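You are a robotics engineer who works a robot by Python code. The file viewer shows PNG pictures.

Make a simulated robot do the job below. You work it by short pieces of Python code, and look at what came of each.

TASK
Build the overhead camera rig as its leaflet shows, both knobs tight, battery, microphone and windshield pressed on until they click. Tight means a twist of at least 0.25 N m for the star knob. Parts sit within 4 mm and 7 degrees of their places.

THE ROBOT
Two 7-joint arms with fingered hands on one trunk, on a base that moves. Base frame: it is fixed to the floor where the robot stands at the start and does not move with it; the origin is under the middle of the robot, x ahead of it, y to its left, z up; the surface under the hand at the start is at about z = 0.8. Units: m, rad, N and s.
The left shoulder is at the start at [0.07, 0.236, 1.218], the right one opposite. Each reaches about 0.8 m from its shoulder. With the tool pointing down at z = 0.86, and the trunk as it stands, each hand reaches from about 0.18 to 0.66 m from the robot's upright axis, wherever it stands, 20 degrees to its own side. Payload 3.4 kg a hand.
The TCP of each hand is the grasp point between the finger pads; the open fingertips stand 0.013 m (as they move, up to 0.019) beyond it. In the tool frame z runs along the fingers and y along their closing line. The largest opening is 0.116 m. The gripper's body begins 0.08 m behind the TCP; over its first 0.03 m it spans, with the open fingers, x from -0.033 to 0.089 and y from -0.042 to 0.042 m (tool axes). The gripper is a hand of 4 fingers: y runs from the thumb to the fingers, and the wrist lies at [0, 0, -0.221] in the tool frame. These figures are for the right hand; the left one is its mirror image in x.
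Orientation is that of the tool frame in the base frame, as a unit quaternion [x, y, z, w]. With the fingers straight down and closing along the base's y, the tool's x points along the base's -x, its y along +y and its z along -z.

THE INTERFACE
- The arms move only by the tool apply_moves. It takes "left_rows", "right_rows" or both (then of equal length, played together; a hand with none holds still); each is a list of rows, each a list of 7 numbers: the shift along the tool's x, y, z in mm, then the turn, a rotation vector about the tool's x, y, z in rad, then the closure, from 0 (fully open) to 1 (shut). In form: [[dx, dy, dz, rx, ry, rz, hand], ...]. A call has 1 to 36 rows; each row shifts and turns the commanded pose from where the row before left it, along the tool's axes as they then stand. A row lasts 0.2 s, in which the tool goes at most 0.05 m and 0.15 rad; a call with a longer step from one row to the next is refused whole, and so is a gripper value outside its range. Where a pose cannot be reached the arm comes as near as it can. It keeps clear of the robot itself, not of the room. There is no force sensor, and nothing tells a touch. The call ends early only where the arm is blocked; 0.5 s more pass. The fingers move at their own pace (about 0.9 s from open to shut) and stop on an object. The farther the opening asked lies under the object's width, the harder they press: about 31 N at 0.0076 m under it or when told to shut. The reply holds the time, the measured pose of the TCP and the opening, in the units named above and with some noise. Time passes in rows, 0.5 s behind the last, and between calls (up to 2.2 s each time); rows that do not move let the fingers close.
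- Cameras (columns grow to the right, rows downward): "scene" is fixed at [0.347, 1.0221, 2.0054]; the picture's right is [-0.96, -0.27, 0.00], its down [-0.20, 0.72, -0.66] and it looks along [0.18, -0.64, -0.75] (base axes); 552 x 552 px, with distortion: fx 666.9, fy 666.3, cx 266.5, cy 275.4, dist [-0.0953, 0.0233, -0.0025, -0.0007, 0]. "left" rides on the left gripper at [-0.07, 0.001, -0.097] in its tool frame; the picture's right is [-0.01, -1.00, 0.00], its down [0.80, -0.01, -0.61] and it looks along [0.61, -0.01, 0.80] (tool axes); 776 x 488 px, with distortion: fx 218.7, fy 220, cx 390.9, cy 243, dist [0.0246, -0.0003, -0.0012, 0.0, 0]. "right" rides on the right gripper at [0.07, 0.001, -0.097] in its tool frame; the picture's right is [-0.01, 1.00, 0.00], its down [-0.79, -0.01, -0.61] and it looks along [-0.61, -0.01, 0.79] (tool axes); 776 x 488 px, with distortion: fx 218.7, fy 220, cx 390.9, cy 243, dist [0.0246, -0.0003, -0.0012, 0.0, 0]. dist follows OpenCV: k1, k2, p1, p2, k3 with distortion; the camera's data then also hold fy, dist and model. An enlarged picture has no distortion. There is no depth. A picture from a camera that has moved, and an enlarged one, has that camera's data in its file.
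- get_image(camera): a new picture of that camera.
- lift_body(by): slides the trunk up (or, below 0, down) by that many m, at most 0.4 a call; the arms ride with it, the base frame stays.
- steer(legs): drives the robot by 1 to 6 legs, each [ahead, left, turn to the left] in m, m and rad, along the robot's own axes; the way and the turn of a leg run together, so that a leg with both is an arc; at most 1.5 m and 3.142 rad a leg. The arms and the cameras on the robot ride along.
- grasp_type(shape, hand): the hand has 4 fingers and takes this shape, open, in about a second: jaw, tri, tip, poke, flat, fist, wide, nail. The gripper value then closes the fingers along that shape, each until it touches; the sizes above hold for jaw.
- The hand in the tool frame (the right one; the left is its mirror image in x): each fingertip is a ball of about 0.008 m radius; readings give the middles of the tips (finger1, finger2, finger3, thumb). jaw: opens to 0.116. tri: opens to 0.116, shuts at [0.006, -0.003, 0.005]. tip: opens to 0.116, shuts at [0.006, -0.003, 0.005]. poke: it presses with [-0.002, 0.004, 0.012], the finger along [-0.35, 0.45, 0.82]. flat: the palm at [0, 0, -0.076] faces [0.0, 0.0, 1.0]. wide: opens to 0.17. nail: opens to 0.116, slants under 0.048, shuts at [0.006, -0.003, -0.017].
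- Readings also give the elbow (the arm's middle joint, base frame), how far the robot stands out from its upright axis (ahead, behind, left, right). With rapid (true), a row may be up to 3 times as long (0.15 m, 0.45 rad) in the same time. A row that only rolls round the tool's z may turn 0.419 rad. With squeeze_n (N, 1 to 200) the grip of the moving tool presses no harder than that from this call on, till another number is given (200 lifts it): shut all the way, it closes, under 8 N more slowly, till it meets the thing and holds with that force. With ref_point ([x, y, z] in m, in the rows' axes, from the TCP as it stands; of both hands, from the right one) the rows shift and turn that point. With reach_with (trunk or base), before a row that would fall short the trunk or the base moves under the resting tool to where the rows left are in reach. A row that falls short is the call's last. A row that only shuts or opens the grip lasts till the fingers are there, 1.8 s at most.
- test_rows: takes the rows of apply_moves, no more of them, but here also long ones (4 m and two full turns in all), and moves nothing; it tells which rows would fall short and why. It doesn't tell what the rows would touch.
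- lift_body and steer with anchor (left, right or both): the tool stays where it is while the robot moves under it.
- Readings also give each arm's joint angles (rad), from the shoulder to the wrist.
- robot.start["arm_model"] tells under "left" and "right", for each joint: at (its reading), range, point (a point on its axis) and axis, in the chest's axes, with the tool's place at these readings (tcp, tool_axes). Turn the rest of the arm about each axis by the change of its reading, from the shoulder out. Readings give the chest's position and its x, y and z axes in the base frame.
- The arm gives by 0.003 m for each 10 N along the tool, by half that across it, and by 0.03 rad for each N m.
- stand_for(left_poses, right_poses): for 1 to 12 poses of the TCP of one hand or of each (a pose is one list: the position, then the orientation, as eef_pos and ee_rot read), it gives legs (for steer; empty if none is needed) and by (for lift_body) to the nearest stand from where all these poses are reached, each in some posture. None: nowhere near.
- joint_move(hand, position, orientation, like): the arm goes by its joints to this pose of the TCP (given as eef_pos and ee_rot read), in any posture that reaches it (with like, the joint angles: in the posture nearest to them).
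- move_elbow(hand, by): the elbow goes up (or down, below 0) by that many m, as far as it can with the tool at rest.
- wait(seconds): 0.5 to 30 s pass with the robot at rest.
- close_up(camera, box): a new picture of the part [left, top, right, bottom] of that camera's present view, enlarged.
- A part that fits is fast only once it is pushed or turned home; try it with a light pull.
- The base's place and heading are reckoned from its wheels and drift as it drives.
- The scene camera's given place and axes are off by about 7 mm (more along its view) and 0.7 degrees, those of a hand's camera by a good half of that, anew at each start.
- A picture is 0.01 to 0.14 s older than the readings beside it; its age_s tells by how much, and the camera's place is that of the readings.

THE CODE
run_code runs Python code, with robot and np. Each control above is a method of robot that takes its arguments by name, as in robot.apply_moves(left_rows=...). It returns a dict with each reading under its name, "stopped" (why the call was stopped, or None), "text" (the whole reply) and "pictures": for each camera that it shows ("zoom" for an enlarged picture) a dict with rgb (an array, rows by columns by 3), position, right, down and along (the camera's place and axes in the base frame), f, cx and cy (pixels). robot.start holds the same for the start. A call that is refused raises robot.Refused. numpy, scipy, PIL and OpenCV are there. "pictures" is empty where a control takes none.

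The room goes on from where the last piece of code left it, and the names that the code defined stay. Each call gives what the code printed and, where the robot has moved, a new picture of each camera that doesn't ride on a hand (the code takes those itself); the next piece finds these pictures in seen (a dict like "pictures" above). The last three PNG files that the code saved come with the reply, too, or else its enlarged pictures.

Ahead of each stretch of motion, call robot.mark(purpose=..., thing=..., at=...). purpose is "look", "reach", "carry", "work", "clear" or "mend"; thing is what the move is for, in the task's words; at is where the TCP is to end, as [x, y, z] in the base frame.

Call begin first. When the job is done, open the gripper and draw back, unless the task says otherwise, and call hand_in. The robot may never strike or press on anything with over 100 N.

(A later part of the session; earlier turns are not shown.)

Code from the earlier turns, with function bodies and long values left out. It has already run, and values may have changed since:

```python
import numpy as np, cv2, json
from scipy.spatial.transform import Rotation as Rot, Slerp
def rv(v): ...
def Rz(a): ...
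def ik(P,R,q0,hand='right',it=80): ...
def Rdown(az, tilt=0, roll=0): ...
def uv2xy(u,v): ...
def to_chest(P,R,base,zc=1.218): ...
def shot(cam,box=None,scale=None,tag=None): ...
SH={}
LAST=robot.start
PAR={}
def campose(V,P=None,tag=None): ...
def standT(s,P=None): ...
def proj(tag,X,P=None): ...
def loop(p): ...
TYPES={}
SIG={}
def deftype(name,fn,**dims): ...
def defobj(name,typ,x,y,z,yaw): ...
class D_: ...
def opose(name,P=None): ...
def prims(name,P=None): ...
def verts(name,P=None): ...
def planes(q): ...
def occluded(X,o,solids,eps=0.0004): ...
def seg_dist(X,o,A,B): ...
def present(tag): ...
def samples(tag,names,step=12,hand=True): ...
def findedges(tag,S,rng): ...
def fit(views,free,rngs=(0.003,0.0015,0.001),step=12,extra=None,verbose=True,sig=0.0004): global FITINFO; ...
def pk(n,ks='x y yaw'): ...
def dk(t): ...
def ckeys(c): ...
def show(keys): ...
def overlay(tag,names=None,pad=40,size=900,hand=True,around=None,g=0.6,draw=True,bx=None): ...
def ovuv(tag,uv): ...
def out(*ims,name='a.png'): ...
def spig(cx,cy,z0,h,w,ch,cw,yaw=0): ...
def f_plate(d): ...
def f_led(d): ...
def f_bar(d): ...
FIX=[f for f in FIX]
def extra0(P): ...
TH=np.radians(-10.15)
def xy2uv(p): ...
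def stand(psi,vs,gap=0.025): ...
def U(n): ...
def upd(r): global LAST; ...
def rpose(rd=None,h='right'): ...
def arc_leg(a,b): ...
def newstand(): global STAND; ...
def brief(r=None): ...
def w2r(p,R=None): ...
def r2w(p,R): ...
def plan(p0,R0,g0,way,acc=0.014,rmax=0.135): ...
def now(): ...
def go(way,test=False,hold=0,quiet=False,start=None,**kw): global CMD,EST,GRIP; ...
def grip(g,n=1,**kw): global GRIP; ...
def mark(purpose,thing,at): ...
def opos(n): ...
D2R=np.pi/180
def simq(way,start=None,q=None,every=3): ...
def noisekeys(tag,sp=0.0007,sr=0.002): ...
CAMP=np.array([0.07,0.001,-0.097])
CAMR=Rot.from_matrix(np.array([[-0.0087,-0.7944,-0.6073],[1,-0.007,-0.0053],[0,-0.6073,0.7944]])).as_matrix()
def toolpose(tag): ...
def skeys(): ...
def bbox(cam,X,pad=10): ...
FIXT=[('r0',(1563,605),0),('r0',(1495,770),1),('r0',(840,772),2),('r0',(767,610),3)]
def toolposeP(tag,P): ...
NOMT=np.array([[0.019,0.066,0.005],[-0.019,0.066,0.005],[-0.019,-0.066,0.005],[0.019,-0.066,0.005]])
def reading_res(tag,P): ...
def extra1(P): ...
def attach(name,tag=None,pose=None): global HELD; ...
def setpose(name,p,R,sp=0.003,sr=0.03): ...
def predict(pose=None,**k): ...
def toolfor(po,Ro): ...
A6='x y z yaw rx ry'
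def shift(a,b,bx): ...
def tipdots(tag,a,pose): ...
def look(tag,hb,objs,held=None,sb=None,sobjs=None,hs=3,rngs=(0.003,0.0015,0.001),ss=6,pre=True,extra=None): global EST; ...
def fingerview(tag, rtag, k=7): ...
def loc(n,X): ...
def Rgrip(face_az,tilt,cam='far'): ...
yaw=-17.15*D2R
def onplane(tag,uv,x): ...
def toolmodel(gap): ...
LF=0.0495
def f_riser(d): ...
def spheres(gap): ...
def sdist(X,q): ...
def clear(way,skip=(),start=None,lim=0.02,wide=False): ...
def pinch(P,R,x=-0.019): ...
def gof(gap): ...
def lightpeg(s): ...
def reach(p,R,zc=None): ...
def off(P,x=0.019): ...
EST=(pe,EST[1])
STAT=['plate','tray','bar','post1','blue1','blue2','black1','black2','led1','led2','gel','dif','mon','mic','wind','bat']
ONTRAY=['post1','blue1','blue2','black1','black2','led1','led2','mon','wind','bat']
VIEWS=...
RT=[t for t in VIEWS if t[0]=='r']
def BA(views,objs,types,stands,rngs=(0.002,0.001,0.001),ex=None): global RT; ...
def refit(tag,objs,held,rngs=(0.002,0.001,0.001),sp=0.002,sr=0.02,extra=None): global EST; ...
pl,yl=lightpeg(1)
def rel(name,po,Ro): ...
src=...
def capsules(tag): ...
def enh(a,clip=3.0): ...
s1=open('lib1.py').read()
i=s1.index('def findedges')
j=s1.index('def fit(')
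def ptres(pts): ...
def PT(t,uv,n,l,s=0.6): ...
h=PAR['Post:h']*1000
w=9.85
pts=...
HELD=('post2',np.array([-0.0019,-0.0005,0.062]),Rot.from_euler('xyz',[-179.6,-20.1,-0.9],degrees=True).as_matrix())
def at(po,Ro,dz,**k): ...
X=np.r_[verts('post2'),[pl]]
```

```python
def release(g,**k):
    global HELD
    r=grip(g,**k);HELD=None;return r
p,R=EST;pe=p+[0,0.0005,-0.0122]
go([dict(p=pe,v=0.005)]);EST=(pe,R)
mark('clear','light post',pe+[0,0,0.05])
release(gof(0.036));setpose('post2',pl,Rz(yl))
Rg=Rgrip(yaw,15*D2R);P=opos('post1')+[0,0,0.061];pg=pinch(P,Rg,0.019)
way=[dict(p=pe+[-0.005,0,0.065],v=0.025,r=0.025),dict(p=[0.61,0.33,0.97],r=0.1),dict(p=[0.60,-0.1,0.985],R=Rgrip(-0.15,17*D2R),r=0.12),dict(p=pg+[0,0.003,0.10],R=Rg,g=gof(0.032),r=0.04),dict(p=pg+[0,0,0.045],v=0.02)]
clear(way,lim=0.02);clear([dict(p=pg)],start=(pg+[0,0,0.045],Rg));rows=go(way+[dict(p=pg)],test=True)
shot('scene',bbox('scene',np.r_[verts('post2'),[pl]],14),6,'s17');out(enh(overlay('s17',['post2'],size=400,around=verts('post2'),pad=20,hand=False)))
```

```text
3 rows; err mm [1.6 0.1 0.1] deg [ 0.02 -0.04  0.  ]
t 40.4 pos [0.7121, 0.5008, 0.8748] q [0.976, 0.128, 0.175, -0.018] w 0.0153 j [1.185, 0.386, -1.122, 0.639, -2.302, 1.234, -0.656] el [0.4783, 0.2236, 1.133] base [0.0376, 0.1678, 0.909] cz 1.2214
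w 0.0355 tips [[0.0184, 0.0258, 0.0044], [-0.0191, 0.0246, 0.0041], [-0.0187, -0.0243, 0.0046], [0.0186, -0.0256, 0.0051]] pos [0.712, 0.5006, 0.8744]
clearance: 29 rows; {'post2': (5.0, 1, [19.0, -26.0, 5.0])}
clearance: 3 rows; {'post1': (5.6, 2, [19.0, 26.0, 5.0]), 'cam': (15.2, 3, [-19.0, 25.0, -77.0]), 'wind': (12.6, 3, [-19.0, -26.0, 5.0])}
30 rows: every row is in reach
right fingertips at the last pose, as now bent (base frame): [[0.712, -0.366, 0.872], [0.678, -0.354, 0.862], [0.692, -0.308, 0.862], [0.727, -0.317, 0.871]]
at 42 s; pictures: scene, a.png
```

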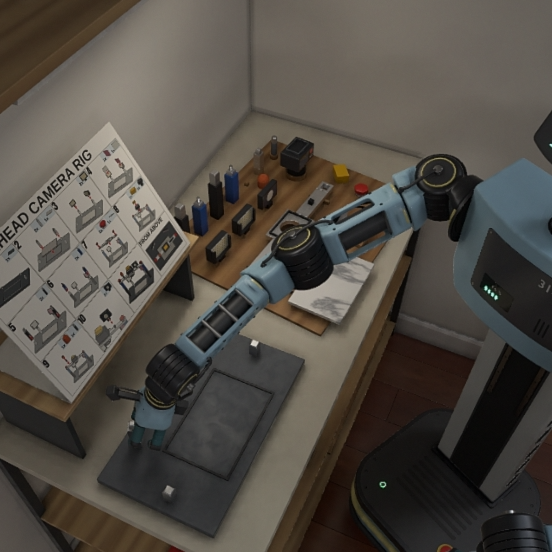

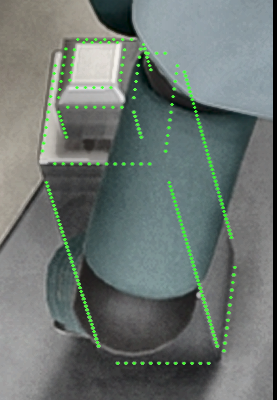

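```python
mark('reach','light post',pg);go(way)
look('18',[200,30,590,380],['post1','bar','tray','blue1','mic','mon','wind'],hs=2.5);off(P)
go([dict(p=pg+[0,0,0.03],R=Rg,v=0.015,r=0.005),dict(p=pg,v=0.014)])
look('19',[200,60,590,380],['post1','tray','blue1','mic','mon','wind'],hs=3);off(P)
out(overlay('r19',size=700))
```

```text
29 rows; err mm [1.2 0.4 0.8] deg [ 0.12 -0.    0.22]
t 48.7 pos [0.701, -0.3356, 0.9159] q [0.981, -0.145, 0.129, 0.018] w 0.0332 j [1.477, 2.07, -2.011, 0.771, -1.091, 0.993, -1.772] el [0.399, -0.1648, 1.2133] base [0.0376, 0.1678, 0.909] cz 1.2164
{('r18', 'post1'): (107, 0.94), ('r18', 'bar'): (28, 0.93), ('r18', 'tray'): (45, 1.0), ('r18', 'blue1'): (84, 1.0), ('r18', 'mic'): (98, 1.0), ('r18', 'mon'): (18, 0.94), ('r18', 'wind'): (50, 0.9)}
noise [ 1.9  1.5 -1.8  0.6  0.2 -0.1] tool [ 0.6995 -0.3378  0.9155]
pinch offset (tool axes, mm) [-13.    1.9  43.5]
4 rows; err mm [-1.5 -0.4  0.5] deg [-0.28  0.05 -0.19]
t 50.0 pos [0.6983, -0.3364, 0.8706] q [0.98, -0.148, 0.129, 0.022] w 0.0332 j [1.674, 2.019, -2.253, 0.674, -1.052, 0.92, -1.813] el [0.4075, -0.1578, 1.191] base [0.0376, 0.1678, 0.909] cz 1.2164
{('r19', 'post1'): (146, 0.86), ('r19', 'tray'): (38, 1.0), ('r19', 'blue1'): (38, 1.0), ('r19', 'mic'): (115, 1.0), ('r19', 'wind'): (38, 0.92)}
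noise [ 1.2  1.3 -1.4 -0.9 -0.6  0.1] tool [ 0.6981 -0.3389  0.8704]
pinch offset (tool axes, mm) [-0.5  0.1  0.2]
at 50 s; pictures: scene, a.png
```

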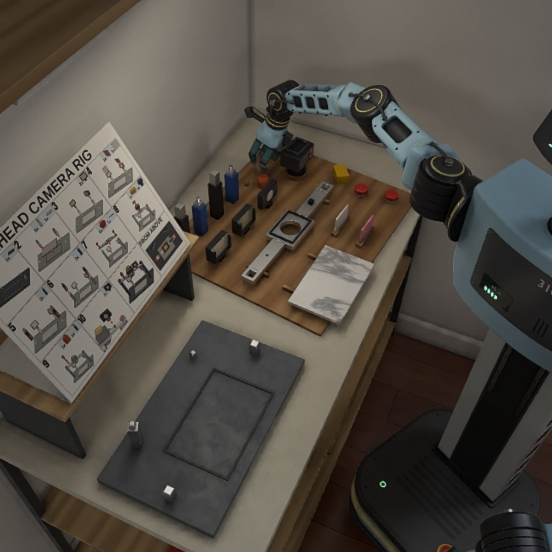

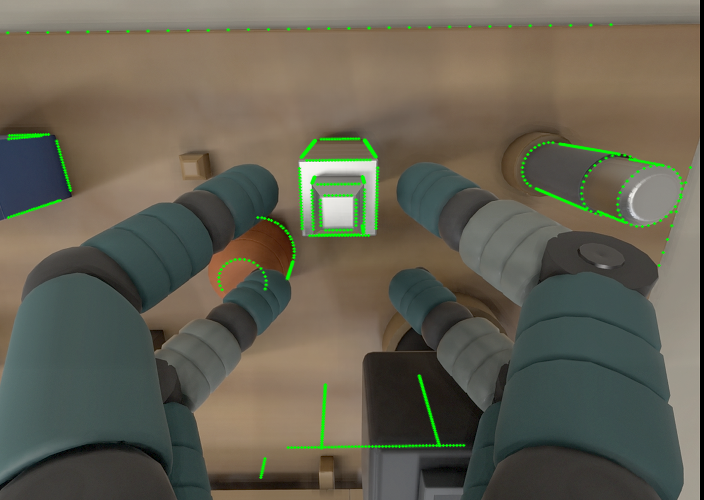

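```python
E=EST;grip(gof(0.008),squeeze_n=25);EST=E;attach('post1',pose=E)
pr_,yr=lightpeg(-1);hov=at(pr_,Rz(yr),0.031,v=0.02);mark('carry','light post',hov['p']-[0,0,0.031])
way=[dict(p=E[0]+[0,0,0.05],v=0.02,r=0.015),dict(p=[0.665,-0.27,0.98],r=0.05),dict(p=[0.61,0.03,0.975],r=0.15),dict(p=hov['p']+[-0.02,-0.03,0.035],R=hov['R'],r=0.04),hov]
clear(way,lim=0.02);clear([dict(p=hov['p']-[0,0,0.03])],start=(hov['p'],hov['R']),lim=0.03);rows=go(way+[dict(p=hov['p']-[0,0,0.032])],test=True)
go(way);predict()
look('20',[150,0,630,400],['plate'],'post1',bbox('scene',np.r_[verts('post1'),[pr_]],14),hs=3,rngs=(0.0015,0.001,0.0007))
rel('post1',pr_,Rz(yr));X=np.r_[verts('post1'),[pr_]]
out(overlay('r20',['post1','plate'],size=600,pad=100),enh(overlay('s20',['post1','plate'],size=600,around=X,pad=20,hand=False)))
```

```text
w 0.0168 tips [[0.0187, 0.0146, 0.0039], [-0.0194, 0.0051, -0.0002], [-0.0196, -0.005, -0.0002], [0.0189, -0.015, 0.0033]] pos [0.6983, -0.3365, 0.8705]
in hand: p [ 2.7 -0.2 64.1] rot [-179.7  -15.1    0. ]
clearance: 23 rows; {'held-tray': (4.4, 1, ''), 'cam': (12.5, 5, [-19.0, 12.0, 5.0]), 'held-wind': (17.3, 1, ''), 'held-plate': (11.8, 23, '')}
clearance: 3 rows; {'held-plate': (1.0, 3, ''), 'riser': (20.9, 3, [74.0, -4.0, -100.0])}
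24 rows: every row is in reach
right fingertips at the last pose, as now bent (base frame): [[0.679, 0.273, 0.88], [0.654, 0.303, 0.874], [0.66, 0.311, 0.874], [0.696, 0.298, 0.881]]
23 rows; err mm [-1.1 -0.3  1.5] deg [0.11 0.14 0.2 ]
t 56.1 pos [0.6728, 0.2975, 0.911] q [0.946, -0.296, 0.123, 0.041] w 0.0167 j [0.885, 1.052, -0.946, 1.566, -2.135, 1.669, 0.342] el [0.5227, 0.0389, 1.1323] base [0.0376, 0.1679, 0.909] cz 1.2188
fit n 379 inl 0.95 med 0.3
post1.x=688.57(0.19); post1.y=284.31(0.22); post1.z=851.60(0.58); post1.yaw=-33.99(0.78); post1.rx=1.01(0.18); post1.ry=-0.76(0.18)
in hand: p [ 2.7 -2.  63.8] rot [-178.2  -15.    -1. ]
{('r20', 'plate'): (233, 0.92), ('r20', 'post1'): (145, 0.98), ('s20', 'post1'): (1, 1.0)}
noise [-0.  -0.3  0.9 -0.4 -1.1  0.9] tool [0.6718 0.2939 0.9125]
post1 vs place: mm [-0.28  0.6  34.33] deg [ 1.   -0.77  1.14]
at 56 s; pictures: scene, a.png
```

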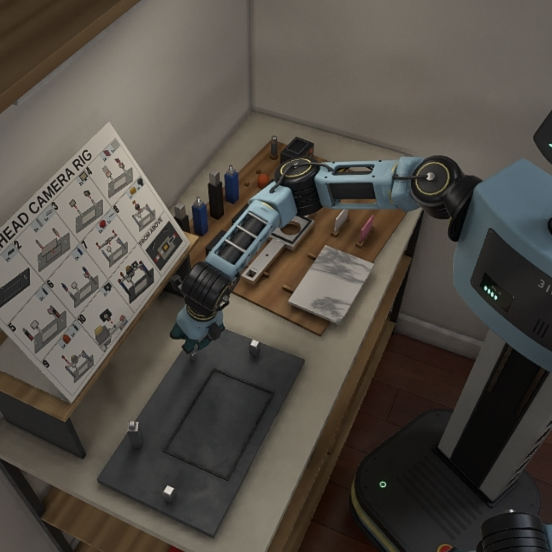

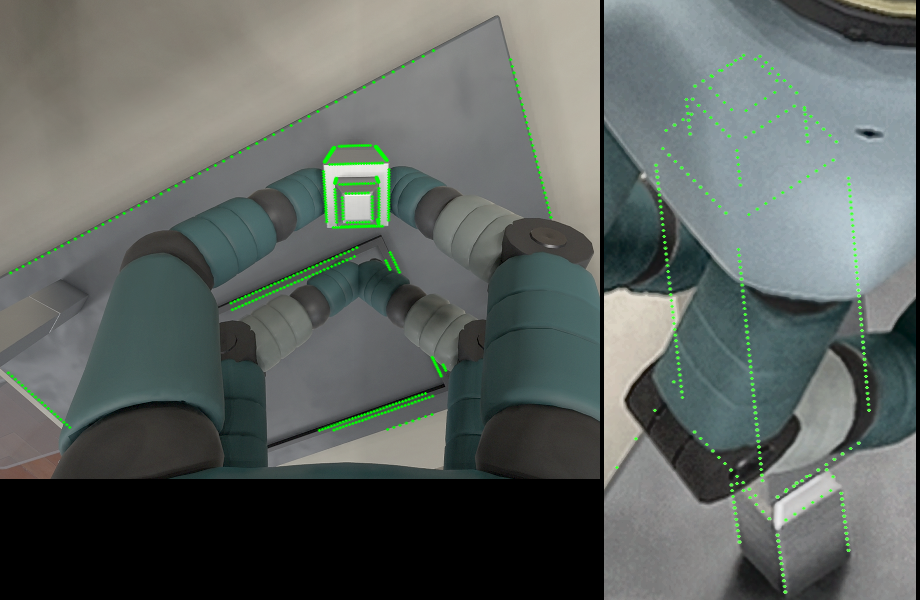

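```python
go([at(pr_,Rz(yr),0.029,v=0.005,r=0.001),at(pr_,Rz(yr),0.018,v=0.004,r=0),at(pr_,Rz(yr),-0.0003,v=0.006)]);predict()
look('21',[150,0,630,400],['plate'],'post1',None,hs=2.5,rngs=(0.0015,0.001,0.0007))
rel('post1',pr_,Rz(yr))
out(overlay('r21',['post1','plate'],size=600,pad=100))
```

```text
7 rows; err mm [-0.7  0.5 -0.2] deg [-0.06 -0.19 -0.09]
t 57.9 pos [0.6732, 0.2981, 0.8777] q [0.943, -0.305, 0.122, 0.053] w 0.0167 j [0.857, 1.002, -0.976, 1.484, -2.169, 1.618, 0.349] el [0.5198, 0.05, 1.125] base [0.0376, 0.1678, 0.909] cz 1.2188
fit n 226 inl 0.88 med 0.18
post1.x=688.86(0.23); post1.y=286.33(0.27); post1.z=816.64(0.69); post1.yaw=-35.12(0.83); post1.rx=-0.04(0.20); post1.ry=-0.06(0.24)
in hand: p [ 2.9 -1.7 63.2] rot [-178.4  -15.    -1.1]
{('r21', 'plate'): (108, 0.74), ('r21', 'post1'): (118, 0.96)}
noise [ 0.2 -0.5 -0.8 -0.6  0.3 -0.3] tool [0.6731 0.2974 0.8769]
post1 vs place: mm [ 0.01  2.62 -0.63] deg [-0.04 -0.06  0.  ]
at 58 s; pictures: scene, a.png
```

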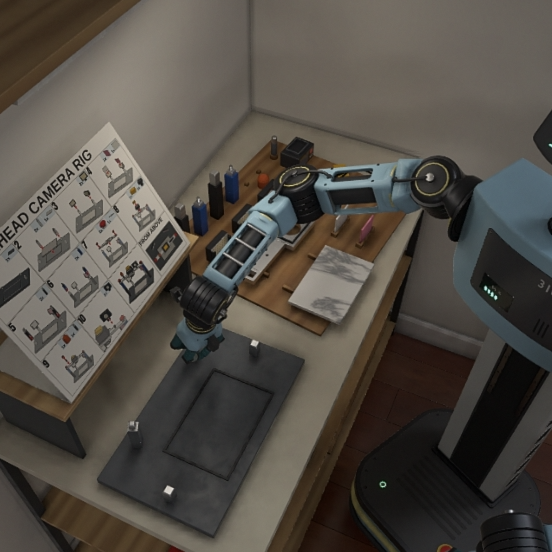

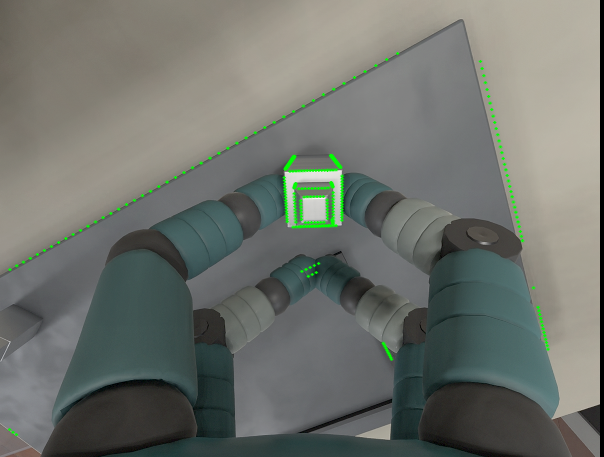

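```python
def look(tag,hb,objs,held=None,sb=None,hs=3,rngs=(0.0015,0.001,0.0007),ss=6,extra=None,srng=(0.004,0.002,0.001),sp=0.002,sr=0.02):
    global EST
    shot('right',hb,hs,'r'+tag);v={'r'+tag:objs+([held] if held else [])};fr=noisekeys('r'+tag,0.001)
    if sb is not None:
        shot('scene',sb,ss,'s'+tag)
        if held: v['s'+tag]=[held]
    ex=lambda P:np.r_[reading_res('r'+tag,P)*0.7,extra(P) if extra else []]
    if held: predict(toolpose('r'+tag),sp=sp,sr=sr)
    if objs: fit({'r'+tag:objs},fr,extra=lambda P:reading_res('r'+tag,P)*0.7,rngs=srng,verbose=False)
    if held:
        predict(toolpose('r'+tag),sp=sp,sr=sr);fit(v,fr+pk(held,A6),extra=ex,rngs=rngs);show(pk(held,A6));attach(held,'r'+tag)
    EST=toolpose('r'+tag);print({k[0][0]+':'+k[1]:v for k,v in FITINFO['blocks'].items()});print('noise',np.round([PAR[k]*1000 for k in fr],1),'tool',EST[0])
fit({'r21':['plate','post2']},noisekeys('r21'),extra=lambda P:reading_res('r21',P)*0.5,rngs=(0.005,0.003,0.001));refit('21',['plate','post2'],'post1',rngs=(0.001,0.001));rel('post1',pr_,Rz(yr))
E=EST;mark('clear','light post',[0.5,0.27,0.96]);release(gof(0.036),squeeze_n=200);EST=E;setpose('post1',pr_,Rz(yr))
tg=stand(0,0.28-0.236);print(tg)
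G2=0.06;RHO=14*D2R;BALL=np.array([0,G2/2+0.008,0.005])
def handpose(side,po,Ro,gap,hz=0.003):
    s=1 if side=='left' else -1;R=Ro@Rdown(0 if s>0 else np.pi)@rv([RHO,0,0])
    return po+Ro@np.array([0,s*(PAR['Tile:sy']/2+0.008+gap),hz])-R@BALL,R
def tochest(p,R,b): return to_chest(p,R,b)
pf=opose('plate')[0]@[PAR['Plate:fx'],0,0]+opos('plate');Rf=Rz(PAR['plate.yaw']);Rt_,pt=opose('tile')
for side in ('left','right'):
    q=LAST[side+'_joint angles']
    for po,Ro in ((pt,Rt_),(pt+[0,0,0.055],Rt_),(pf+[0,0,0.06],Rf),(pf+[0,0,0.008],Rf)):
        q,e=ik(*to_chest(*handpose(side,po,Ro,0),tg),q,side);print(side,np.round(q,2),round(e,4))
for po,Ro in ((pt,Rt_),(pf+[0,0,0.009],Rf)):
    for side in ('right','left'):
        p,R=handpose(side,po,Ro,0.005);C,rad=spheres(G2);C=C*[-1 if side=='left' else 1,1,1];X=p+C@R.T
        print(side,{n:round(1000*float((np.min([sdist(X,q) for q in prims(n) if q['solid']],0)-rad).min()),1) for n in ('gel','dif','bar','tray','plate','post1','post2','led2','tile')})
b=np.array(LAST['robot x, y, heading']);p,R=handpose('right',pt+[0,0,0.13],Rt_,0.01);d=Rz(b[2]-tg[2]);pq=d@(p-[tg[0],tg[1],0])+[b[0],b[1],0];print(pq)
out(overlay('r21',['post1','plate'],size=400,pad=100))
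```

```text
fit n 114 inl 0.98 med 0.08
fit n 238 inl 0.96 med 0.15
post1.x=688.51(0.19); post1.y=284.05(0.22); post1.z=817.63(0.62); post1.yaw=-35.11(0.71); post1.rx=-0.22(0.17); post1.ry=-0.07(0.19)
in hand: p [ 3.  -1.7 63.3] rot [-178.4  -14.9   -1.1]
post1 vs place: mm [-0.34  0.33  0.36] deg [-0.22 -0.07  0.01]
w 0.0355 tips [[0.0189, 0.0261, 0.0037], [-0.019, 0.0244, 0.0038], [-0.0195, -0.0238, 0.0044], [0.0188, -0.0261, 0.0053]] pos [0.6743, 0.2986, 0.8784]
[ 0.1163  0.2636 -0.1772]
left [ 1.07  0.08 -1.57  1.51 -2.01  1.26 -0.19] 0.0
left [ 1.15  0.09 -1.5   1.6  -1.95  1.37 -0.15] 0.0001
left [ 1.1   1.26 -1.36  1.8  -1.54  1.25 -1.08] 0.0002
left [ 1.02  1.2  -1.41  1.72 -1.59  1.14 -1.11] 0.0001
right [ 0.56  1.33 -1.03  2.08 -1.8   1.12 -0.83] 0.0
right [ 0.63  1.4  -0.96  2.18 -1.69  1.22 -0.8 ] 0.0001
right [ 1.02 -0.17 -1.23  1.15 -2.15  1.47 -0.39] 0.0001
right [ 0.95 -0.18 -1.27  1.04 -2.19  1.36 -0.45] 0.0001
right {'gel': 13.3, 'dif': 40.9, 'bar': 94.6, 'tray': 7.9, 'plate': 191.6, 'post1': 278.9, 'post2': 429.9, 'led2': 208.0, 'tile': 4.3}
left {'gel': 185.6, 'dif': 194.5, 'bar': 115.1, 'tray': 7.9, 'plate': 71.6, 'post1': 160.8, 'post2': 302.1, 'led2': 187.9, 'tile': 4.3}
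right {'gel': 438.3, 'dif': 441.9, 'bar': 213.8, 'tray': 161.9, 'plate': 3.5, 'post1': 39.9, 'post2': 103.8, 'led2': 275.1, 'tile': 184.7}
left {'gel': 612.2, 'dif': 617.1, 'bar': 383.7, 'tray': 329.3, 'plate': 3.5, 'post1': 103.8, 'post2': 39.9, 'led2': 426.8, 'tile': 358.8}
[0.4764 0.2841 0.9696]
at 59 s; pictures: scene, a.png
```

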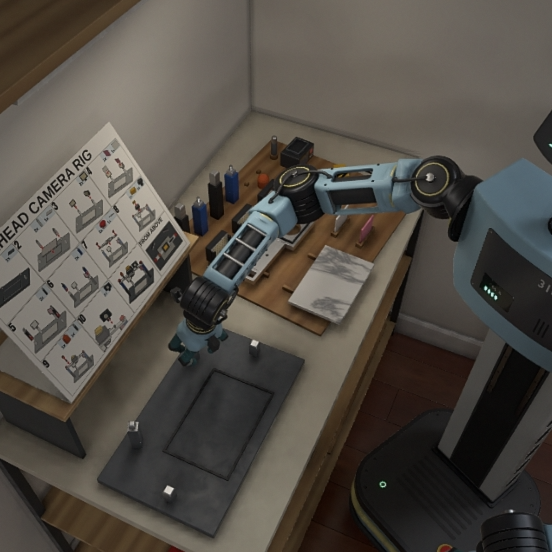

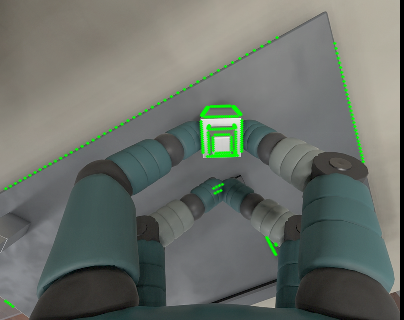

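```python
p,R=handpose('right',pt+[0,0,0.13],Rt_,0.01);Rq=d@R;p0,R0=EST
way=[dict(p=p0+[-0.003,0,0.06],v=0.025,r=0.025),dict(p=pq,R=Rq,g=0)]
clear(way);rows=go(way,test=True)
go(way)
upd(robot.grasp_type(shape='jaw',hand='right'));GRIP=0
b=np.array(LAST['robot x, y, heading']);wp=[b,np.r_[uv2xy(0.008,0.232),TH+31*D2R],np.r_[uv2xy(0.032,0.265),TH+15*D2R],tg]
legs=[arc_leg(a,c) for a,c in zip(wp[:-1],wp[1:])];print(np.round(legs,3))
mark('reach','backdrop tile',handpose('right',pt,Rt_,0)[0])
upd(robot.steer(legs=legs));newstand();EST=None;print(LAST['text'])
```

```text
clearance: 16 rows; {'post1': (5.1, 1, [19.0, -26.0, 5.0])}
16 rows: every row is in reach
right fingertips at the last pose, as now bent (base frame): [[0.509, 0.284, 0.958], [0.482, 0.257, 0.958], [0.447, 0.288, 0.97], [0.471, 0.318, 0.969]]
16 rows; err mm [ 1.4 -1.4 -1.4] deg [ 0.05  0.13 -0.16]
t 63.2 pos [0.4786, 0.2852, 0.9682] q [0.905, 0.408, -0.051, -0.112] w 0.1155 j [0.728, 1.489, -0.829, 2.22, -1.497, 1.358, -0.824] el [0.5068, -0.0579, 1.2012] base [0.0376, 0.1678, 0.909] cz 1.2188
[[ 0.045  0.041 -0.545]
 [ 0.035  0.021 -0.279]
 [ 0.038  0.01  -0.262]]
t: 68.2
left_eef_pos: [0.6692, 0.4329, 1.0829]
left_ee_rot: [0.087, 0.996, 0.001, -0.002]
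left_gripper_width: 0.1158
left_shape: jaw
left_fingertips: [[-0.0189, 0.0659, 0.0046], [0.0196, 0.066, 0.005], [0.0194, -0.0665, 0.0051], [-0.0191, -0.0665, 0.0051]]
left_joint angles: [1.52, 0.857, -1.236, 1.545, -1.613, 1.866, -0.895]
left_elbow: [0.4519, 0.6378, 1.2201]
right_eef_pos: [0.4264, -0.0758, 0.9682]
right_ee_rot: [0.985, -0.118, 0.012, -0.123]
right_gripper_width: 0.1155
right_shape: jaw
right_fingertips: [[0.0186, 0.0669, 0.004], [-0.0189, 0.0657, 0.0049], [-0.0188, -0.0658, 0.0045], [0.0187, -0.0663, 0.005]]
right_joint angles: [0.726, 1.491, -0.829, 2.22, -1.499, 1.356, -0.826]
right_elbow: [0.1342, -0.2565, 1.2021]
trunk travel left (down, up): [-0.726, 0.214]
robot x, y, heading: [0.1121, 0.2606, -0.176]
stands out: [0.614, 0.263, 0.497, 0.575]
chest position: [0.1152, 0.261, 1.2194]
chest axes: [[0.9847, -0.1744, -0.003], [0.1744, 0.9847, 0.0005], [0.0029, -0.001, 1.0]]
at 68 s; pictures: scene
```

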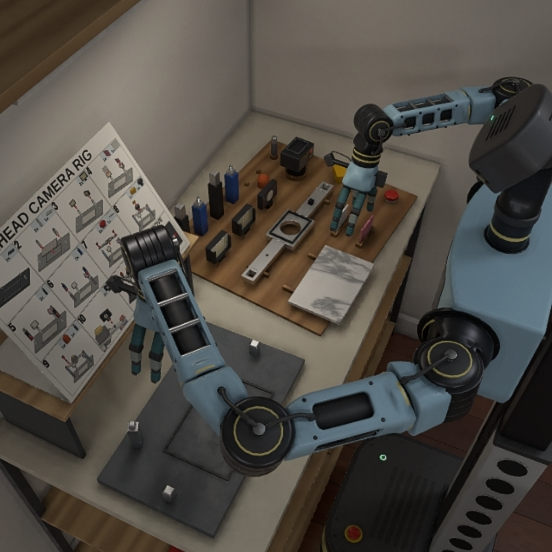

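```python
shot('right',[60,0,716,330],2.5,'r22');shot('left',[60,0,716,300],2.5,'l22');shot('scene',[160,105,450,345],5,'sT2')
fit({'r22':['tile','tray','bar','gel','dif']},skeys(),rngs=(0.008,0.004,0.002,0.001));show(skeys());print(FITINFO['blocks'])
fit({'l22':['plate','post1','post2']},noisekeys('l22',0.002),rngs=(0.006,0.003,0.002,0.001));show(noisekeys('l22'));print(FITINFO['blocks'])
out(overlay('r22',size=800),overlay('l22',size=800))
```

```text
fit n 459 inl 0.93 med 0.39
s2.x=-0.27(0.10); s2.y=-1.81(0.09); s2.th=0.04(0.02)
{('r22', 'tile'): (225, 1.0), ('r22', 'tray'): (45, 1.0), ('r22', 'gel'): (70, 0.59), ('r22', 'dif'): (119, 0.97)}
fit n 516 inl 0.96 med 0.35
nl22.0=0.02(0.05); nl22.1=0.06(0.05); nl22.2=-0.13(0.02); nl22.3=0.10(0.28); nl22.4=-1.86(0.36); nl22.5=-1.97(0.19)
{('l22', 'plate'): (388, 0.97), ('l22', 'post1'): (70, 0.9), ('l22', 'post2'): (58, 0.9)}
at 68 s; pictures: a.png
```

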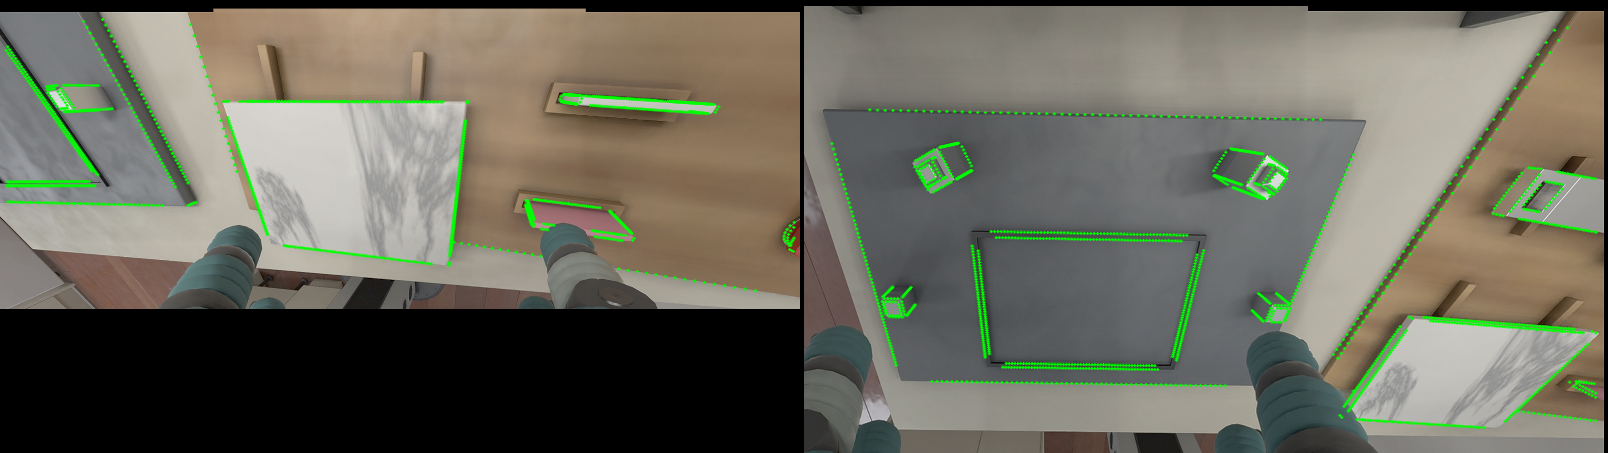

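```python
CAMPL=CAMP*[-1,1,1];CAMRL=np.diag([-1,1,1.])@CAMR@np.diag([-1,1,1.])
def toolposeP(tag,P=None):
    P=P or PAR;c=SH[tag]['cam'];R,p=campose(SH[tag],P,tag);d=[P[f'{c}.{i}'] for i in range(6)]
    R=R@rv(d[:3]).T;p=p-R@d[3:];Rt=R@(CAMR if c=='right' else CAMRL).T;return p-Rt@(CAMP if c=='right' else CAMPL),Rt
toolpose=toolposeP
def reading_res(tag,P):
    p,R=toolposeP(tag,P);Rs,ts=standT(SH[tag]['stand'],P);p2,R2=rpose(SH[tag]['rd'],SH[tag]['cam'])
    return np.r_[(p-Rs@p2-ts)/0.0007,Rot.from_matrix(R@(Rs@R2).T).as_rotvec()/0.0025]
def teal(a):
    a=a.astype(np.float32)+1;return cv2.GaussianBlur(((a[...,1]+a[...,2])/2/a[...,0]>1.25).astype(np.float32),(0,0),1.5)
A=teal(SH['r0']['rgb']);B=teal(SH['l0']['rgb'])[:,::-1].copy();Wd=B.shape[1]
p,R=toolpose('r0');MATCH=[]
for X in [(0.019,0.066,0.0),(0.019,-0.066,0.0),(-0.019,0.066,0.002),(-0.019,-0.066,0.002),(0.019,0.055,-0.055),(0.019,-0.055,-0.05),(0.019,0.04,-0.07),(0.019,-0.04,-0.07)]:
    u=proj('r0',p+R@np.array(X))[0];x,y=int(u[0]),int(u[1]);r=75 if X[2]>-0.01 else 190
    if X[0]<0: r=50
    T=A[y-r:y+r,x-r:x+r];m=70;S=B[y-r-m:y+r+m,x-r-m:x+r+m];c=cv2.matchTemplate(S,T,cv2.TM_CCOEFF_NORMED);j,i=np.unravel_index(c.argmax(),c.shape)
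    ul=np.array([Wd-1-(u[0]+i-m),u[1]+j-m]);MATCH.append((np.array(X)*[-1,1,1],ul,c.max()))
    pl_,Rl=toolpose('l0');print(X,round(float(c.max()),2),(i-m,j-m),proj('l0',pl_+Rl@MATCH[-1][0])[0]-ul)
```

```text
(0.019, 0.066, 0.0) 0.97 (np.int64(-22), np.int64(45)) [  5.5283 -13.0016]
(0.019, -0.066, 0.0) 0.94 (np.int64(-4), np.int64(50)) [ -9.7087 -11.4439]
(-0.019, 0.066, 0.002) 0.94 (np.int64(-20), np.int64(34)) [  1.3885 -12.3721]
(-0.019, -0.066, 0.002) 0.87 (np.int64(-9), np.int64(37)) [ -8.6361 -10.4187]
(0.019, 0.055, -0.055) 0.99 (np.int64(-37), np.int64(61)) [  4.6691 -26.7492]
(0.019, -0.055, -0.05) 0.94 (np.int64(15), np.int64(65)) [-13.1432 -22.8793]
(0.019, 0.04, -0.07) 0.94 (np.int64(-38), np.int64(70)) [  3.6269 -39.5455]
(0.019, -0.04, -0.07) 0.92 (np.int64(28), np.int64(70)) [-11.7995 -33.5336]
at 68 s; pictures: none, as the robot has not moved
```

```python
def extra2(P):
    r=[]
    for t,uv,Y,s in FIX[:4]: r+=list((proj(t,Y,P)[0]-uv)/4)
    p,R=toolposeP('r0',P)
    for t,uv,i in FIXT: r+=list((proj(t,p+R@NOMT[i],P)[0]-uv)/6)
    p,R=toolposeP('l0',P)
    for X,ul,c in MATCH: r+=list((proj('l0',p+R@X,P)[0]-ul)/(3 if X[2]>-0.01 else 6))
    for t in RT+['l0','l22']: r+=list(reading_res(t,P))
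    for n in ONTRAY: r.append((P[n+'.z']-P['tray.z'])/0.0001)
    r.append((P['tray.z']-P['Tray:t']-P['plate.z']+P['Plate:t'])/0.0002)
    return np.array(r)
STAT=[n for n in STAT if n!='post1'];ONTRAY=[n for n in ONTRAY if n!='post1'];tr=[n for n in STAT if n!='plate']
VIEWS={t:[n for n in v if n!='post1'] for t,v in VIEWS.items()}
VIEWS.update({'r15':['plate'],'r20':['plate'],'r18':['bar','tray','blue1','mic','mon','wind'],'r22':['plate','tray','gel','dif'],'l22':['plate','tray','bar'],'sT2':tr})
for i in range(6): SIG[f'nl22.{i}']=0.002 if i<3 else 0.0007
BA(VIEWS,STAT,[t for t in TYPES if t not in('Tile','Cam','Knob','Riser','Post')],[1,2],ex=extra2)
for t in ('l0','l22'): print(t,np.round([PAR[k]*1000 for k in noisekeys(t)],1),reading_res(t,PAR).round(1))
print(extra2(PAR)[:32].round(1));show(['Plate:py','Plate:fsx','Plate:fsy','Plate:fx'])
fit({'r22':['tile'],'sT2':['tile'],'l22':['tile']},pk('tile','x y z yaw')+dk('Tile'));show(pk('tile','x y z yaw')+dk('Tile'))
for n,s in (('post1',-1),('post2',1)): q,y=lightpeg(s);setpose(n,q,Rz(y))
fit({'l22':['post1','post2']},pk('post1','x y z yaw')+pk('post2','x y z yaw'))
for n,s in (('post1',-1),('post2',1)): q,y=lightpeg(s);rel(n,q,Rz(y))
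```

```text
fit n 9655 inl 0.94 med 0.21
scene.0=-0.41(0.02); scene.1=0.96(0.04); scene.2=0.58(0.04); scene.3=4.46(1.13); scene.4=-0.06(0.64); scene.5=2.72(0.85)
left.0=0.16(0.07); left.1=0.16(0.07); left.2=-0.21(0.07); left.3=-0.23(0.24); left.4=-6.60(0.22); left.5=-0.04(0.24)
right.0=-0.25(0.03); right.1=-0.02(0.03); right.2=-0.07(0.04); right.3=0.80(0.23); right.4=-0.43(0.27); right.5=3.41(0.34)
s1.x=-0.41(0.46); s1.y=-3.01(0.46); s1.th=-0.12(0.06); s2.x=-0.59(0.56); s2.y=-2.68(0.58); s2.th=-0.02(0.07)
plate.x=619.16(0.53); plate.y=410.16(0.44); plate.z=816.35(0.37); plate.yaw=-10.18(0.06)
r0 [-0.9  2.9 -1.3  0.3  0.2  0.2] [-0.1 -0.  -0.7 -0.2  0.  -0.4]
r1 [-0.  -0.9  0.8  0.6  0.1 -0.3] [ 0.2  1.3  0.4 -0.9  0.3  0.2]
r2 [ 0.3 -1.1  0.  -0.5 -0.6 -0. ] [ 0.3  0.2  0.7 -0.6  0.4 -0.4]
r5 [-0.  -0.8  1.8 -0.2  0.1 -0. ] [ 0.5  0.9 -0.1 -0.2 -0.3  0.5]
r11 [ 1.5 -0.1  0.5  0.1 -0.8  0.5] [ 0.1  0.2 -0.   0.3  0.4  0.5]
r12 [-0.7  1.1  0.6 -0.4 -0.2 -0.3] [-0.3 -0.2 -1.2  1.   0.4  0.3]
r13 [-0.1  1.7  0.7  0.5 -0.9 -0.9] [-0.1  1.6  0.  -0.6 -1.  -0.8]
r14 [ 1.1 -0.2  0.8 -0.6 -0.5  0.1] [-0.8 -0.2 -0.2 -0.9 -0.3 -1. ]
r15 [-0.5  1.1 -0.1  0.1  0.1 -0.2] [-2.3 -0.1  0.2 -0.5  0.4 -0.9]
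r20 [-2.3  1.9  0.5  0.7 -0.4  0.4] [ 0.9 -0.3  1.5 -1.6 -0.1 -0.3]
r18 [ 1.4  0.9 -1.5  0.3  0.1 -0. ] [ 0.6  0.9 -0.5  0.   0.4  0.4]
r22 [ 1.2 -0.9 -1.4  1.1 -0.1  0.5] [-0.7  0.  -0.4  0.3 -1.3 -0.2]
l0 [ 0.9 -0.2  1.1  0.2 -0.1  1.8] [-0.5 -0.6 -0.6  0.2 -0.6  0.6]
l22 [-0.5  0.7 -1.1  0.5 -0.1 -0. ] [-1.6  0.3 -0.6 -0.4  0.3 -0.1]
[-0.1 -0.9  0.6 -0.3 -0.6 -0.3 -0.1 -0.4  0.4 -1.4  0.4  0.  -0.   0.3  0.  -1.4  1.  -0.2 -0.9 -0.2  0.1 -0.2 -1.1 -0.  -0.4 -0.1  0.2 -0.2 -0.6 -0.6  1.
  0. ]
Plate:py=179.70(0.14); Plate:fsx=131.69(0.13); Plate:fsy=202.05(0.17); Plate:fx=-29.77(0.06)
fit n 523 inl 0.99 med 0.28
tile.x=443.65(0.04); tile.y=8.99(0.07); tile.z=821.78(0.18); tile.yaw=-13.72(0.04); Tile:t=8.55(0.20); Tile:sx=129.47(0.09); Tile:sy=199.68(0.14)
fit n 123 inl 0.94 med 0.22
post1 vs place: mm [-0.29  0.26 -0.42] deg [ 0.    0.   -0.33]
post2 vs place: mm [ 0.02 -0.18  1.06] deg [ 0.    0.   -0.41]
at 68 s; pictures: none, as the robot has not moved
```

```python
src=r'''
GL=0.;ESTL=None
def nowL(): return ESTL if ESTL is not None else r2w(*rpose(None,'left'))
def poses_of(p,R,rows):
    P=[p];Q=[R]
    for r in rows: p=p+R@np.array(r[:3])/1000;R=R@rv(r[3:6]);P.append(p);Q.append(R)
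    return np.array(P),np.array(Q)
def rows_of(P,Q,G): return [[float(x) for x in np.r_[1000*Q[i].T@(P[i+1]-P[i]),Rot.from_matrix(Q[i].T@Q[i+1]).as_rotvec(),G[i]]] for i in range(len(P)-1)]
def stretch(p,R,g0,rows,n):
    P,Q=poses_of(p,R,rows);m=len(rows);u=np.linspace(0,m,n+1)
    return rows_of(np.stack([np.interp(u,np.arange(m+1),P[:,k]) for k in range(3)],1),Slerp(np.arange(m+1),Rot.from_matrix(Q))(u).as_matrix(),np.interp(u[1:],np.arange(m+1),[g0]+[r[6] for r in rows]))
def send2(L,Rr,test=False,**kw):
    global GL,GRIP,EST,ESTL
    if test: print(len(L),'rows',robot.test_rows(left_rows=L,right_rows=Rr)['text'][:500]);return
    r=upd(robot.apply_moves(left_rows=L,right_rows=Rr,**kw));GL=L[-1][6];GRIP=Rr[-1][6];EST=ESTL=None
    print(len(L),'rows t',r['t'],'L',r['left_eef_pos'],r['left_fingertips'][:2],'R',r['right_eef_pos'],r['right_fingertips'][:2])
def go2(wl,wr,test=False,**kw):
    a,_=plan(*nowL(),GL,wl);b,_=plan(*now(),GRIP,wr);n=max(len(a),len(b))
    send2(stretch(*nowL(),GL,a,n),stretch(*now(),GRIP,b,n),test,**kw)
def look2(tag,objs,held=False,hs=2.5,hb=(150,0,700,340)):
    global EST,ESTL
    shot('right',hb,hs,'r'+tag);shot('left',(776-hb[2],hb[1],776-hb[0],hb[3]),hs,'l'+tag);ts=['r'+tag,'l'+tag];fr=sum([noisekeys(t,0.001) for t in ts],[])
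    ex=lambda P:np.concatenate([reading_res(t,P)*0.7 for t in ts])
    fit({t:objs for t in ts},fr,extra=ex,rngs=(0.004,0.002,0.001),verbose=False)
    if held:
        shot('scene',bbox('scene',verts('tile'),12),5,'s'+tag)
        fit({**{t:objs+['tile'] for t in ts},'s'+tag:['tile']},fr+pk('tile',A6),extra=ex,rngs=(0.004,0.002,0.001));show(pk('tile',A6))
    EST=toolpose(ts[0]);ESTL=toolpose(ts[1]);print({k[0][0]+':'+k[1]:v for k,v in FITINFO['blocks'].items()})
    for t in ts:
        p,R=toolpose(t);c=SH[t]['cam'];print(c,'noise',np.round([PAR[k]*1000 for k in noisekeys(t)],1),'balls in tile frame',np.round(1000*loc('tile',p+np.array(LAST[c+'_fingertips'])[:2]@R.T),1).tolist())
'''
open('lib8.py','w').write(src);exec(src)
Rt_,pt=opose('tile');pf=opose('plate')[0]@[PAR['Plate:fx'],0,0]+opos('plate');Rf=Rz(PAR['plate.yaw'])
pL,RL=handpose('left',pt,Rt_,0.006);pR,RR=handpose('right',pt,Rt_,0.006)
wl=[dict(p=pL+[0.03,0.08,0.14],R=RL,r=0.08,g=gof(G2)),dict(p=pL+[0,0,0.03])];wr=[dict(p=pR+[0,0,0.07],R=RR,g=gof(G2),r=0.03),dict(p=pR+[0,0,0.03])]
clear(wr);go2(wl,wr,test=True)
```

```text
clearance: 5 rows; {'tile': (19.7, 5, [19.0, 38.0, 5.0])}
14 rows every row is in reach
left fingertips at the last pose, as now bent (base frame): [[0.494, 0.144, 0.849], [0.457, 0.153, 0.849], [0.426, 0.029, 0.881], [0.463, 0.02, 0.881]]
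right fingertips at the last pose, as now bent (base frame): [[0.429, -0.13, 0.849], [0.392, -0.121, 0.848], [0.422, 0.004, 0.881], [0.459, -0.005, 0.88]]
at 68 s; pictures: scene
```

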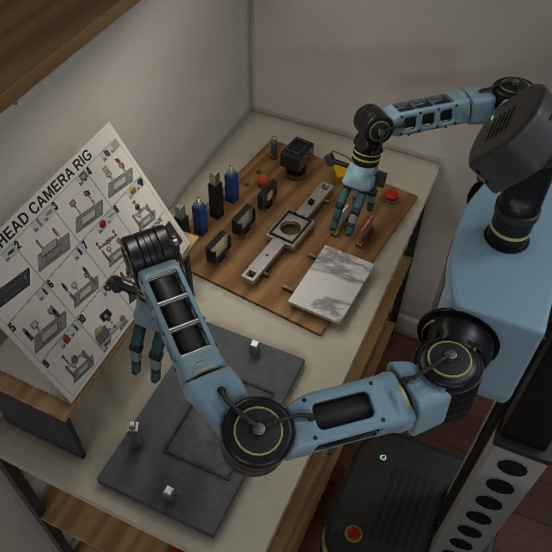

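```python
mark('reach','backdrop tile',pR);go2(wl,wr)
look2('23',['tile','tray','bar','plate','dif'])
shot('scene',bbox('scene',verts('tile'),22),5,'s23')
def tipdots(tag,a,pose,hand='right'):
    p,R=pose;x0,y0,k=SH[tag]['ov'];Rc,o=campose(SH[tag],None,tag)
    for tp in SH[tag]['rd'][hand+'_fingertips']:
        X=p+R@np.array(tp);u=(proj(tag,X)[0]-[x0,y0])*k;r=0.008*SH[tag]['f']/((X-o)@Rc[:,2])*k
        cv2.circle(a,(int(u[0]*16),int(u[1]*16)),int(r*16),(255,0,255),1,cv2.LINE_AA,4)
    return a
a=overlay('s23',['tile'],size=700,around=verts('tile'),pad=100);tipdots('s23',a,EST);tipdots('s23',a,ESTL,'left')
out(a,tipdots('l23',overlay('l23',size=600),ESTL,'left'),tipdots('r23',overlay('r23',size=600),EST))
```

```text
14 rows t 72.2 L [0.4598, 0.0881, 0.8704] [[-0.0191, 0.0384, 0.0046], [0.0189, 0.0375, 0.0053]] R [0.4253, -0.0648, 0.8684] [[0.0187, 0.0376, 0.0037], [-0.0187, 0.0383, 0.0046]]
{'r:tile': (278, 0.98), 'r:tray': (16, 0.94), 'r:dif': (61, 0.98), 'l:tile': (277, 0.99), 'l:tray': (20, 1.0), 'l:plate': (46, 0.98)}
right noise [-0.3 -0.7  0.4  0.2 -1.7  0.8] balls in tile frame [[17.9, -114.2, 34.4], [-19.4, -114.8, 33.1]]
left noise [ 2.4 -1.1  0.4  0.   0.3 -0.6] balls in tile frame [[15.5, 114.8, 34.4], [-22.5, 113.7, 33.8]]
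at 72 s; pictures: scene, a.png
```

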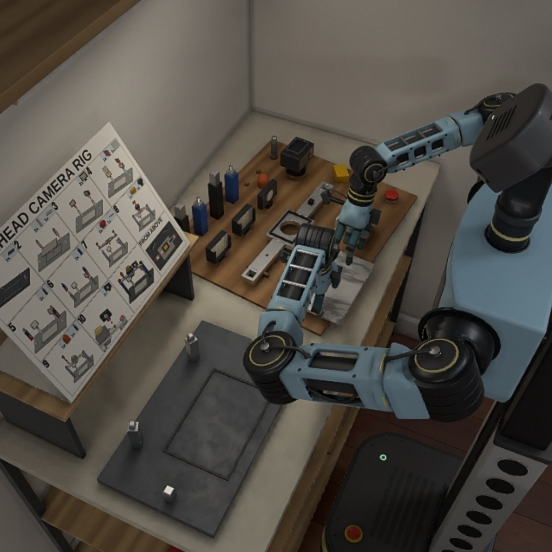

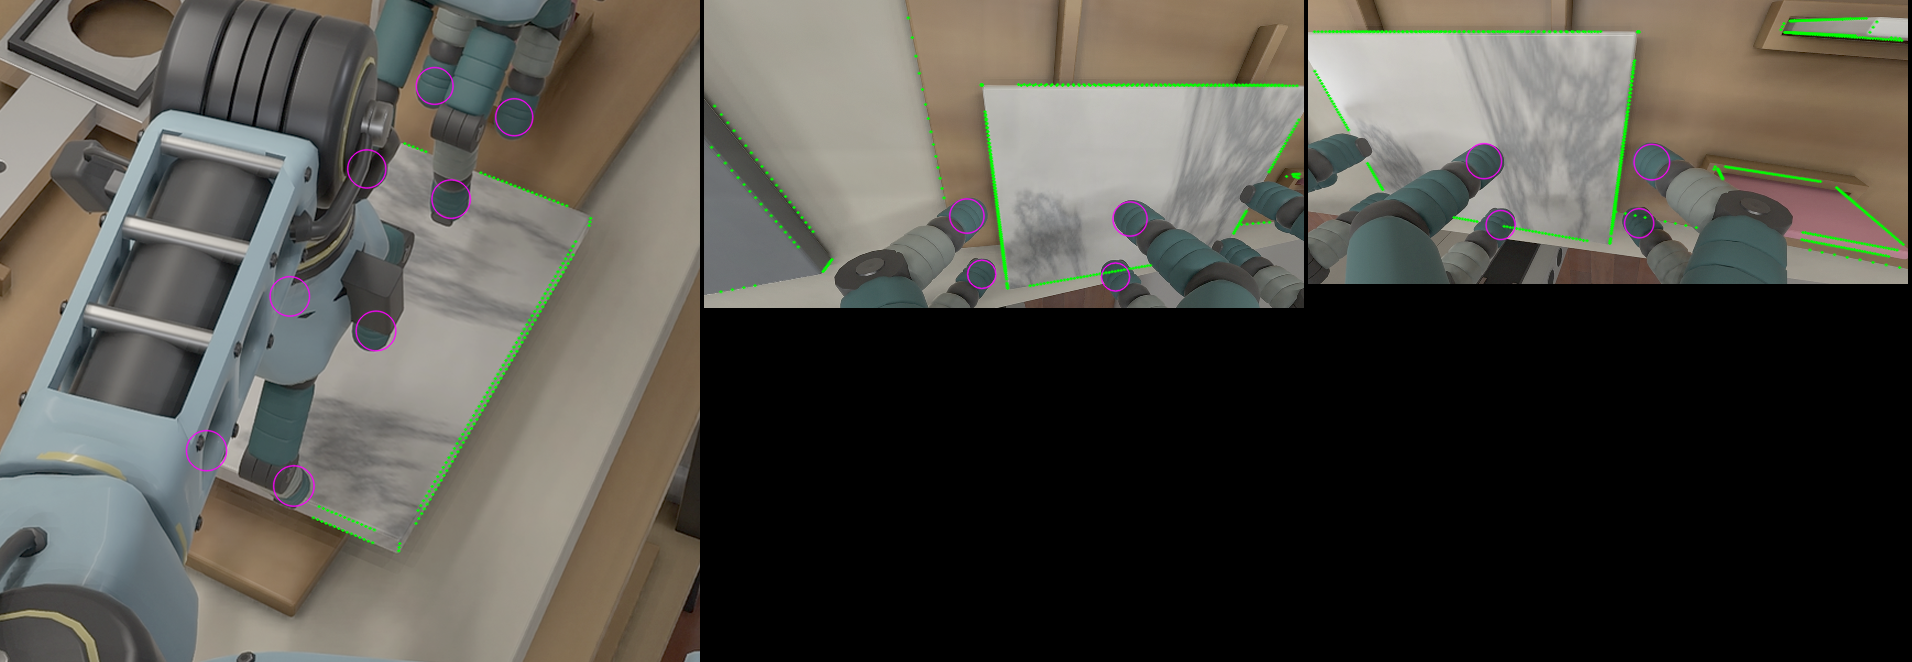

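```python
def hw(side,gap,hz,po=None,Ro=None,**k): p,R=handpose(side,pt if po is None else po,Rt_ if Ro is None else Ro,gap,hz);return dict(p=p,R=R,**k)
W={s:[hw(s,0.005,0.02,v=0.012,r=0.003),hw(s,0.004,0.0035,v=0.008,r=0.002),hw(s,-0.0012,0.0035,v=0.003)] for s in ('left','right')}
go2(W['left'],W['right'])
look2('24',['tray','bar','plate','dif','gel'],held=True)
out(overlay('l24',size=500),overlay('r24',size=500))
```

```text
6 rows t 73.9 L [0.4622, 0.0812, 0.8381] [[-0.0194, 0.0395, 0.0051], [0.0189, 0.0388, 0.0047]] R [0.4281, -0.0565, 0.8382] [[0.0191, 0.0391, 0.0037], [-0.0187, 0.0383, 0.0046]]
fit n 584 inl 0.98 med 0.21
tile.x=443.60(0.08); tile.y=8.97(0.12); tile.z=821.00(0.29); tile.yaw=-13.65(0.04); tile.rx=0.11(0.09); tile.ry=0.70(0.24)
{'r:tray': (2, 1.0), 'r:dif': (25, 0.96), 'r:gel': (49, 0.96), 'r:tile': (190, 0.98), 'l:tray': (12, 1.0), 'l:plate': (23, 0.83), 'l:tile': (191, 1.0), 's:tile': (92, 0.98)}
right noise [-1.8 -0.  -0.3 -0.8 -1.1  0.5] balls in tile frame [[18.5, -108.5, 5.5], [-19.3, -107.6, 4.4]]
left noise [ 0.7  1.2  2.2 -0.4  1.8 -0.3] balls in tile frame [[19.8, 108.6, 3.3], [-18.5, 108.0, 3.5]]
at 74 s; pictures: scene, a.png
```

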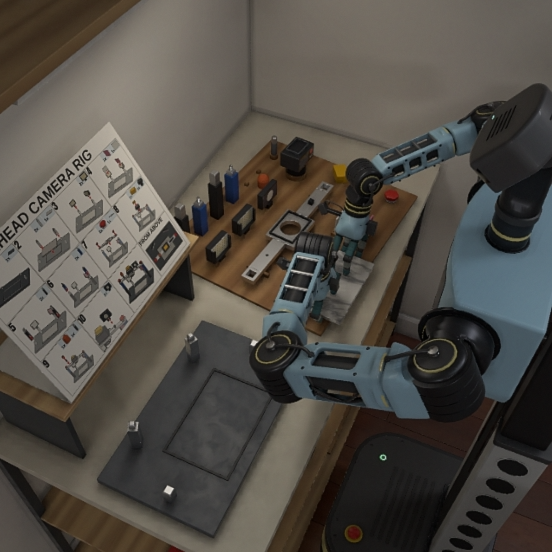

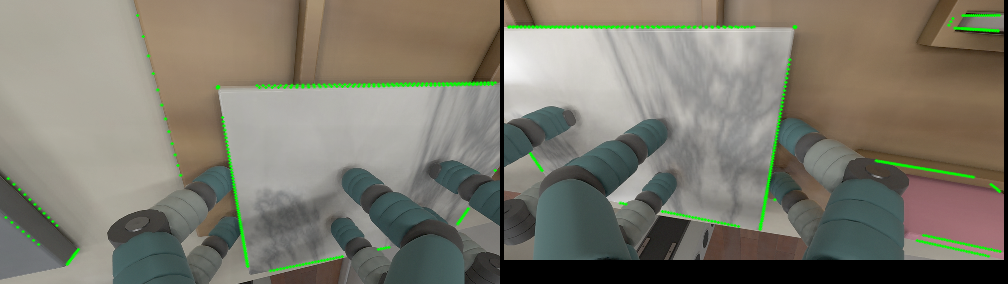

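```python
def shift2(dl,dr,n):
    L=[[*map(float,1000*nowL()[1].T@np.array(dl)/n),0,0,0,GL]]*n;Rr=[[*map(float,1000*now()[1].T@np.array(dr)/n),0,0,0,GRIP]]*n;return L,Rr
ey=Rt_[:,1];b4=(LAST['left_eef_pos'],LAST['right_eef_pos'])
mark('carry','backdrop tile',handpose('right',pf,Rf,0,0.012)[0])
send2(*shift2(-0.006*ey,0.006*ey+[0,0,-0.001],3))
print((np.array(LAST['left_eef_pos'])-b4[0])@Rt_*1000,(np.array(LAST['right_eef_pos'])-b4[1])@Rt_*1000)
setpose('tile',pt,Rt_)
look2('25',['tray','bar','plate','dif','gel'],held=True)
out(overlay('l25',size=500),overlay('r25',size=500))
```

```text
3 rows t 75.2 L [0.4619, 0.0749, 0.8387] [[-0.0186, 0.042, 0.005], [0.019, 0.0415, 0.0037]] R [0.4292, -0.053, 0.8393] [[0.0191, 0.0427, 0.0046], [-0.0194, 0.0428, 0.0048]]
[ 1.2029 -6.1914  0.6   ] [0.2384 3.661  1.1   ]
fit n 560 inl 0.97 med 0.23
tile.x=443.69(0.08); tile.y=9.04(0.12); tile.z=821.15(0.27); tile.yaw=-13.66(0.04); tile.rx=-0.05(0.09); tile.ry=0.42(0.22)
{'r:tray': (1, 1.0), 'r:dif': (17, 0.94), 'r:gel': (44, 1.0), 'r:tile': (188, 0.97), 'l:tray': (13, 1.0), 'l:plate': (20, 0.75), 'l:tile': (184, 0.98), 's:tile': (93, 0.98)}
right noise [-1.  -0.6  0.3 -0.2 -1.3 -0.5] balls in tile frame [[18.7, -107.6, 3.5], [-19.8, -107.7, 3.0]]
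left noise [-0.2  1.8  1.4 -0.1  1.  -0.5] balls in tile frame [[18.9, 107.0, 3.1], [-18.7, 106.8, 4.3]]
at 75 s; pictures: scene, a.png
```

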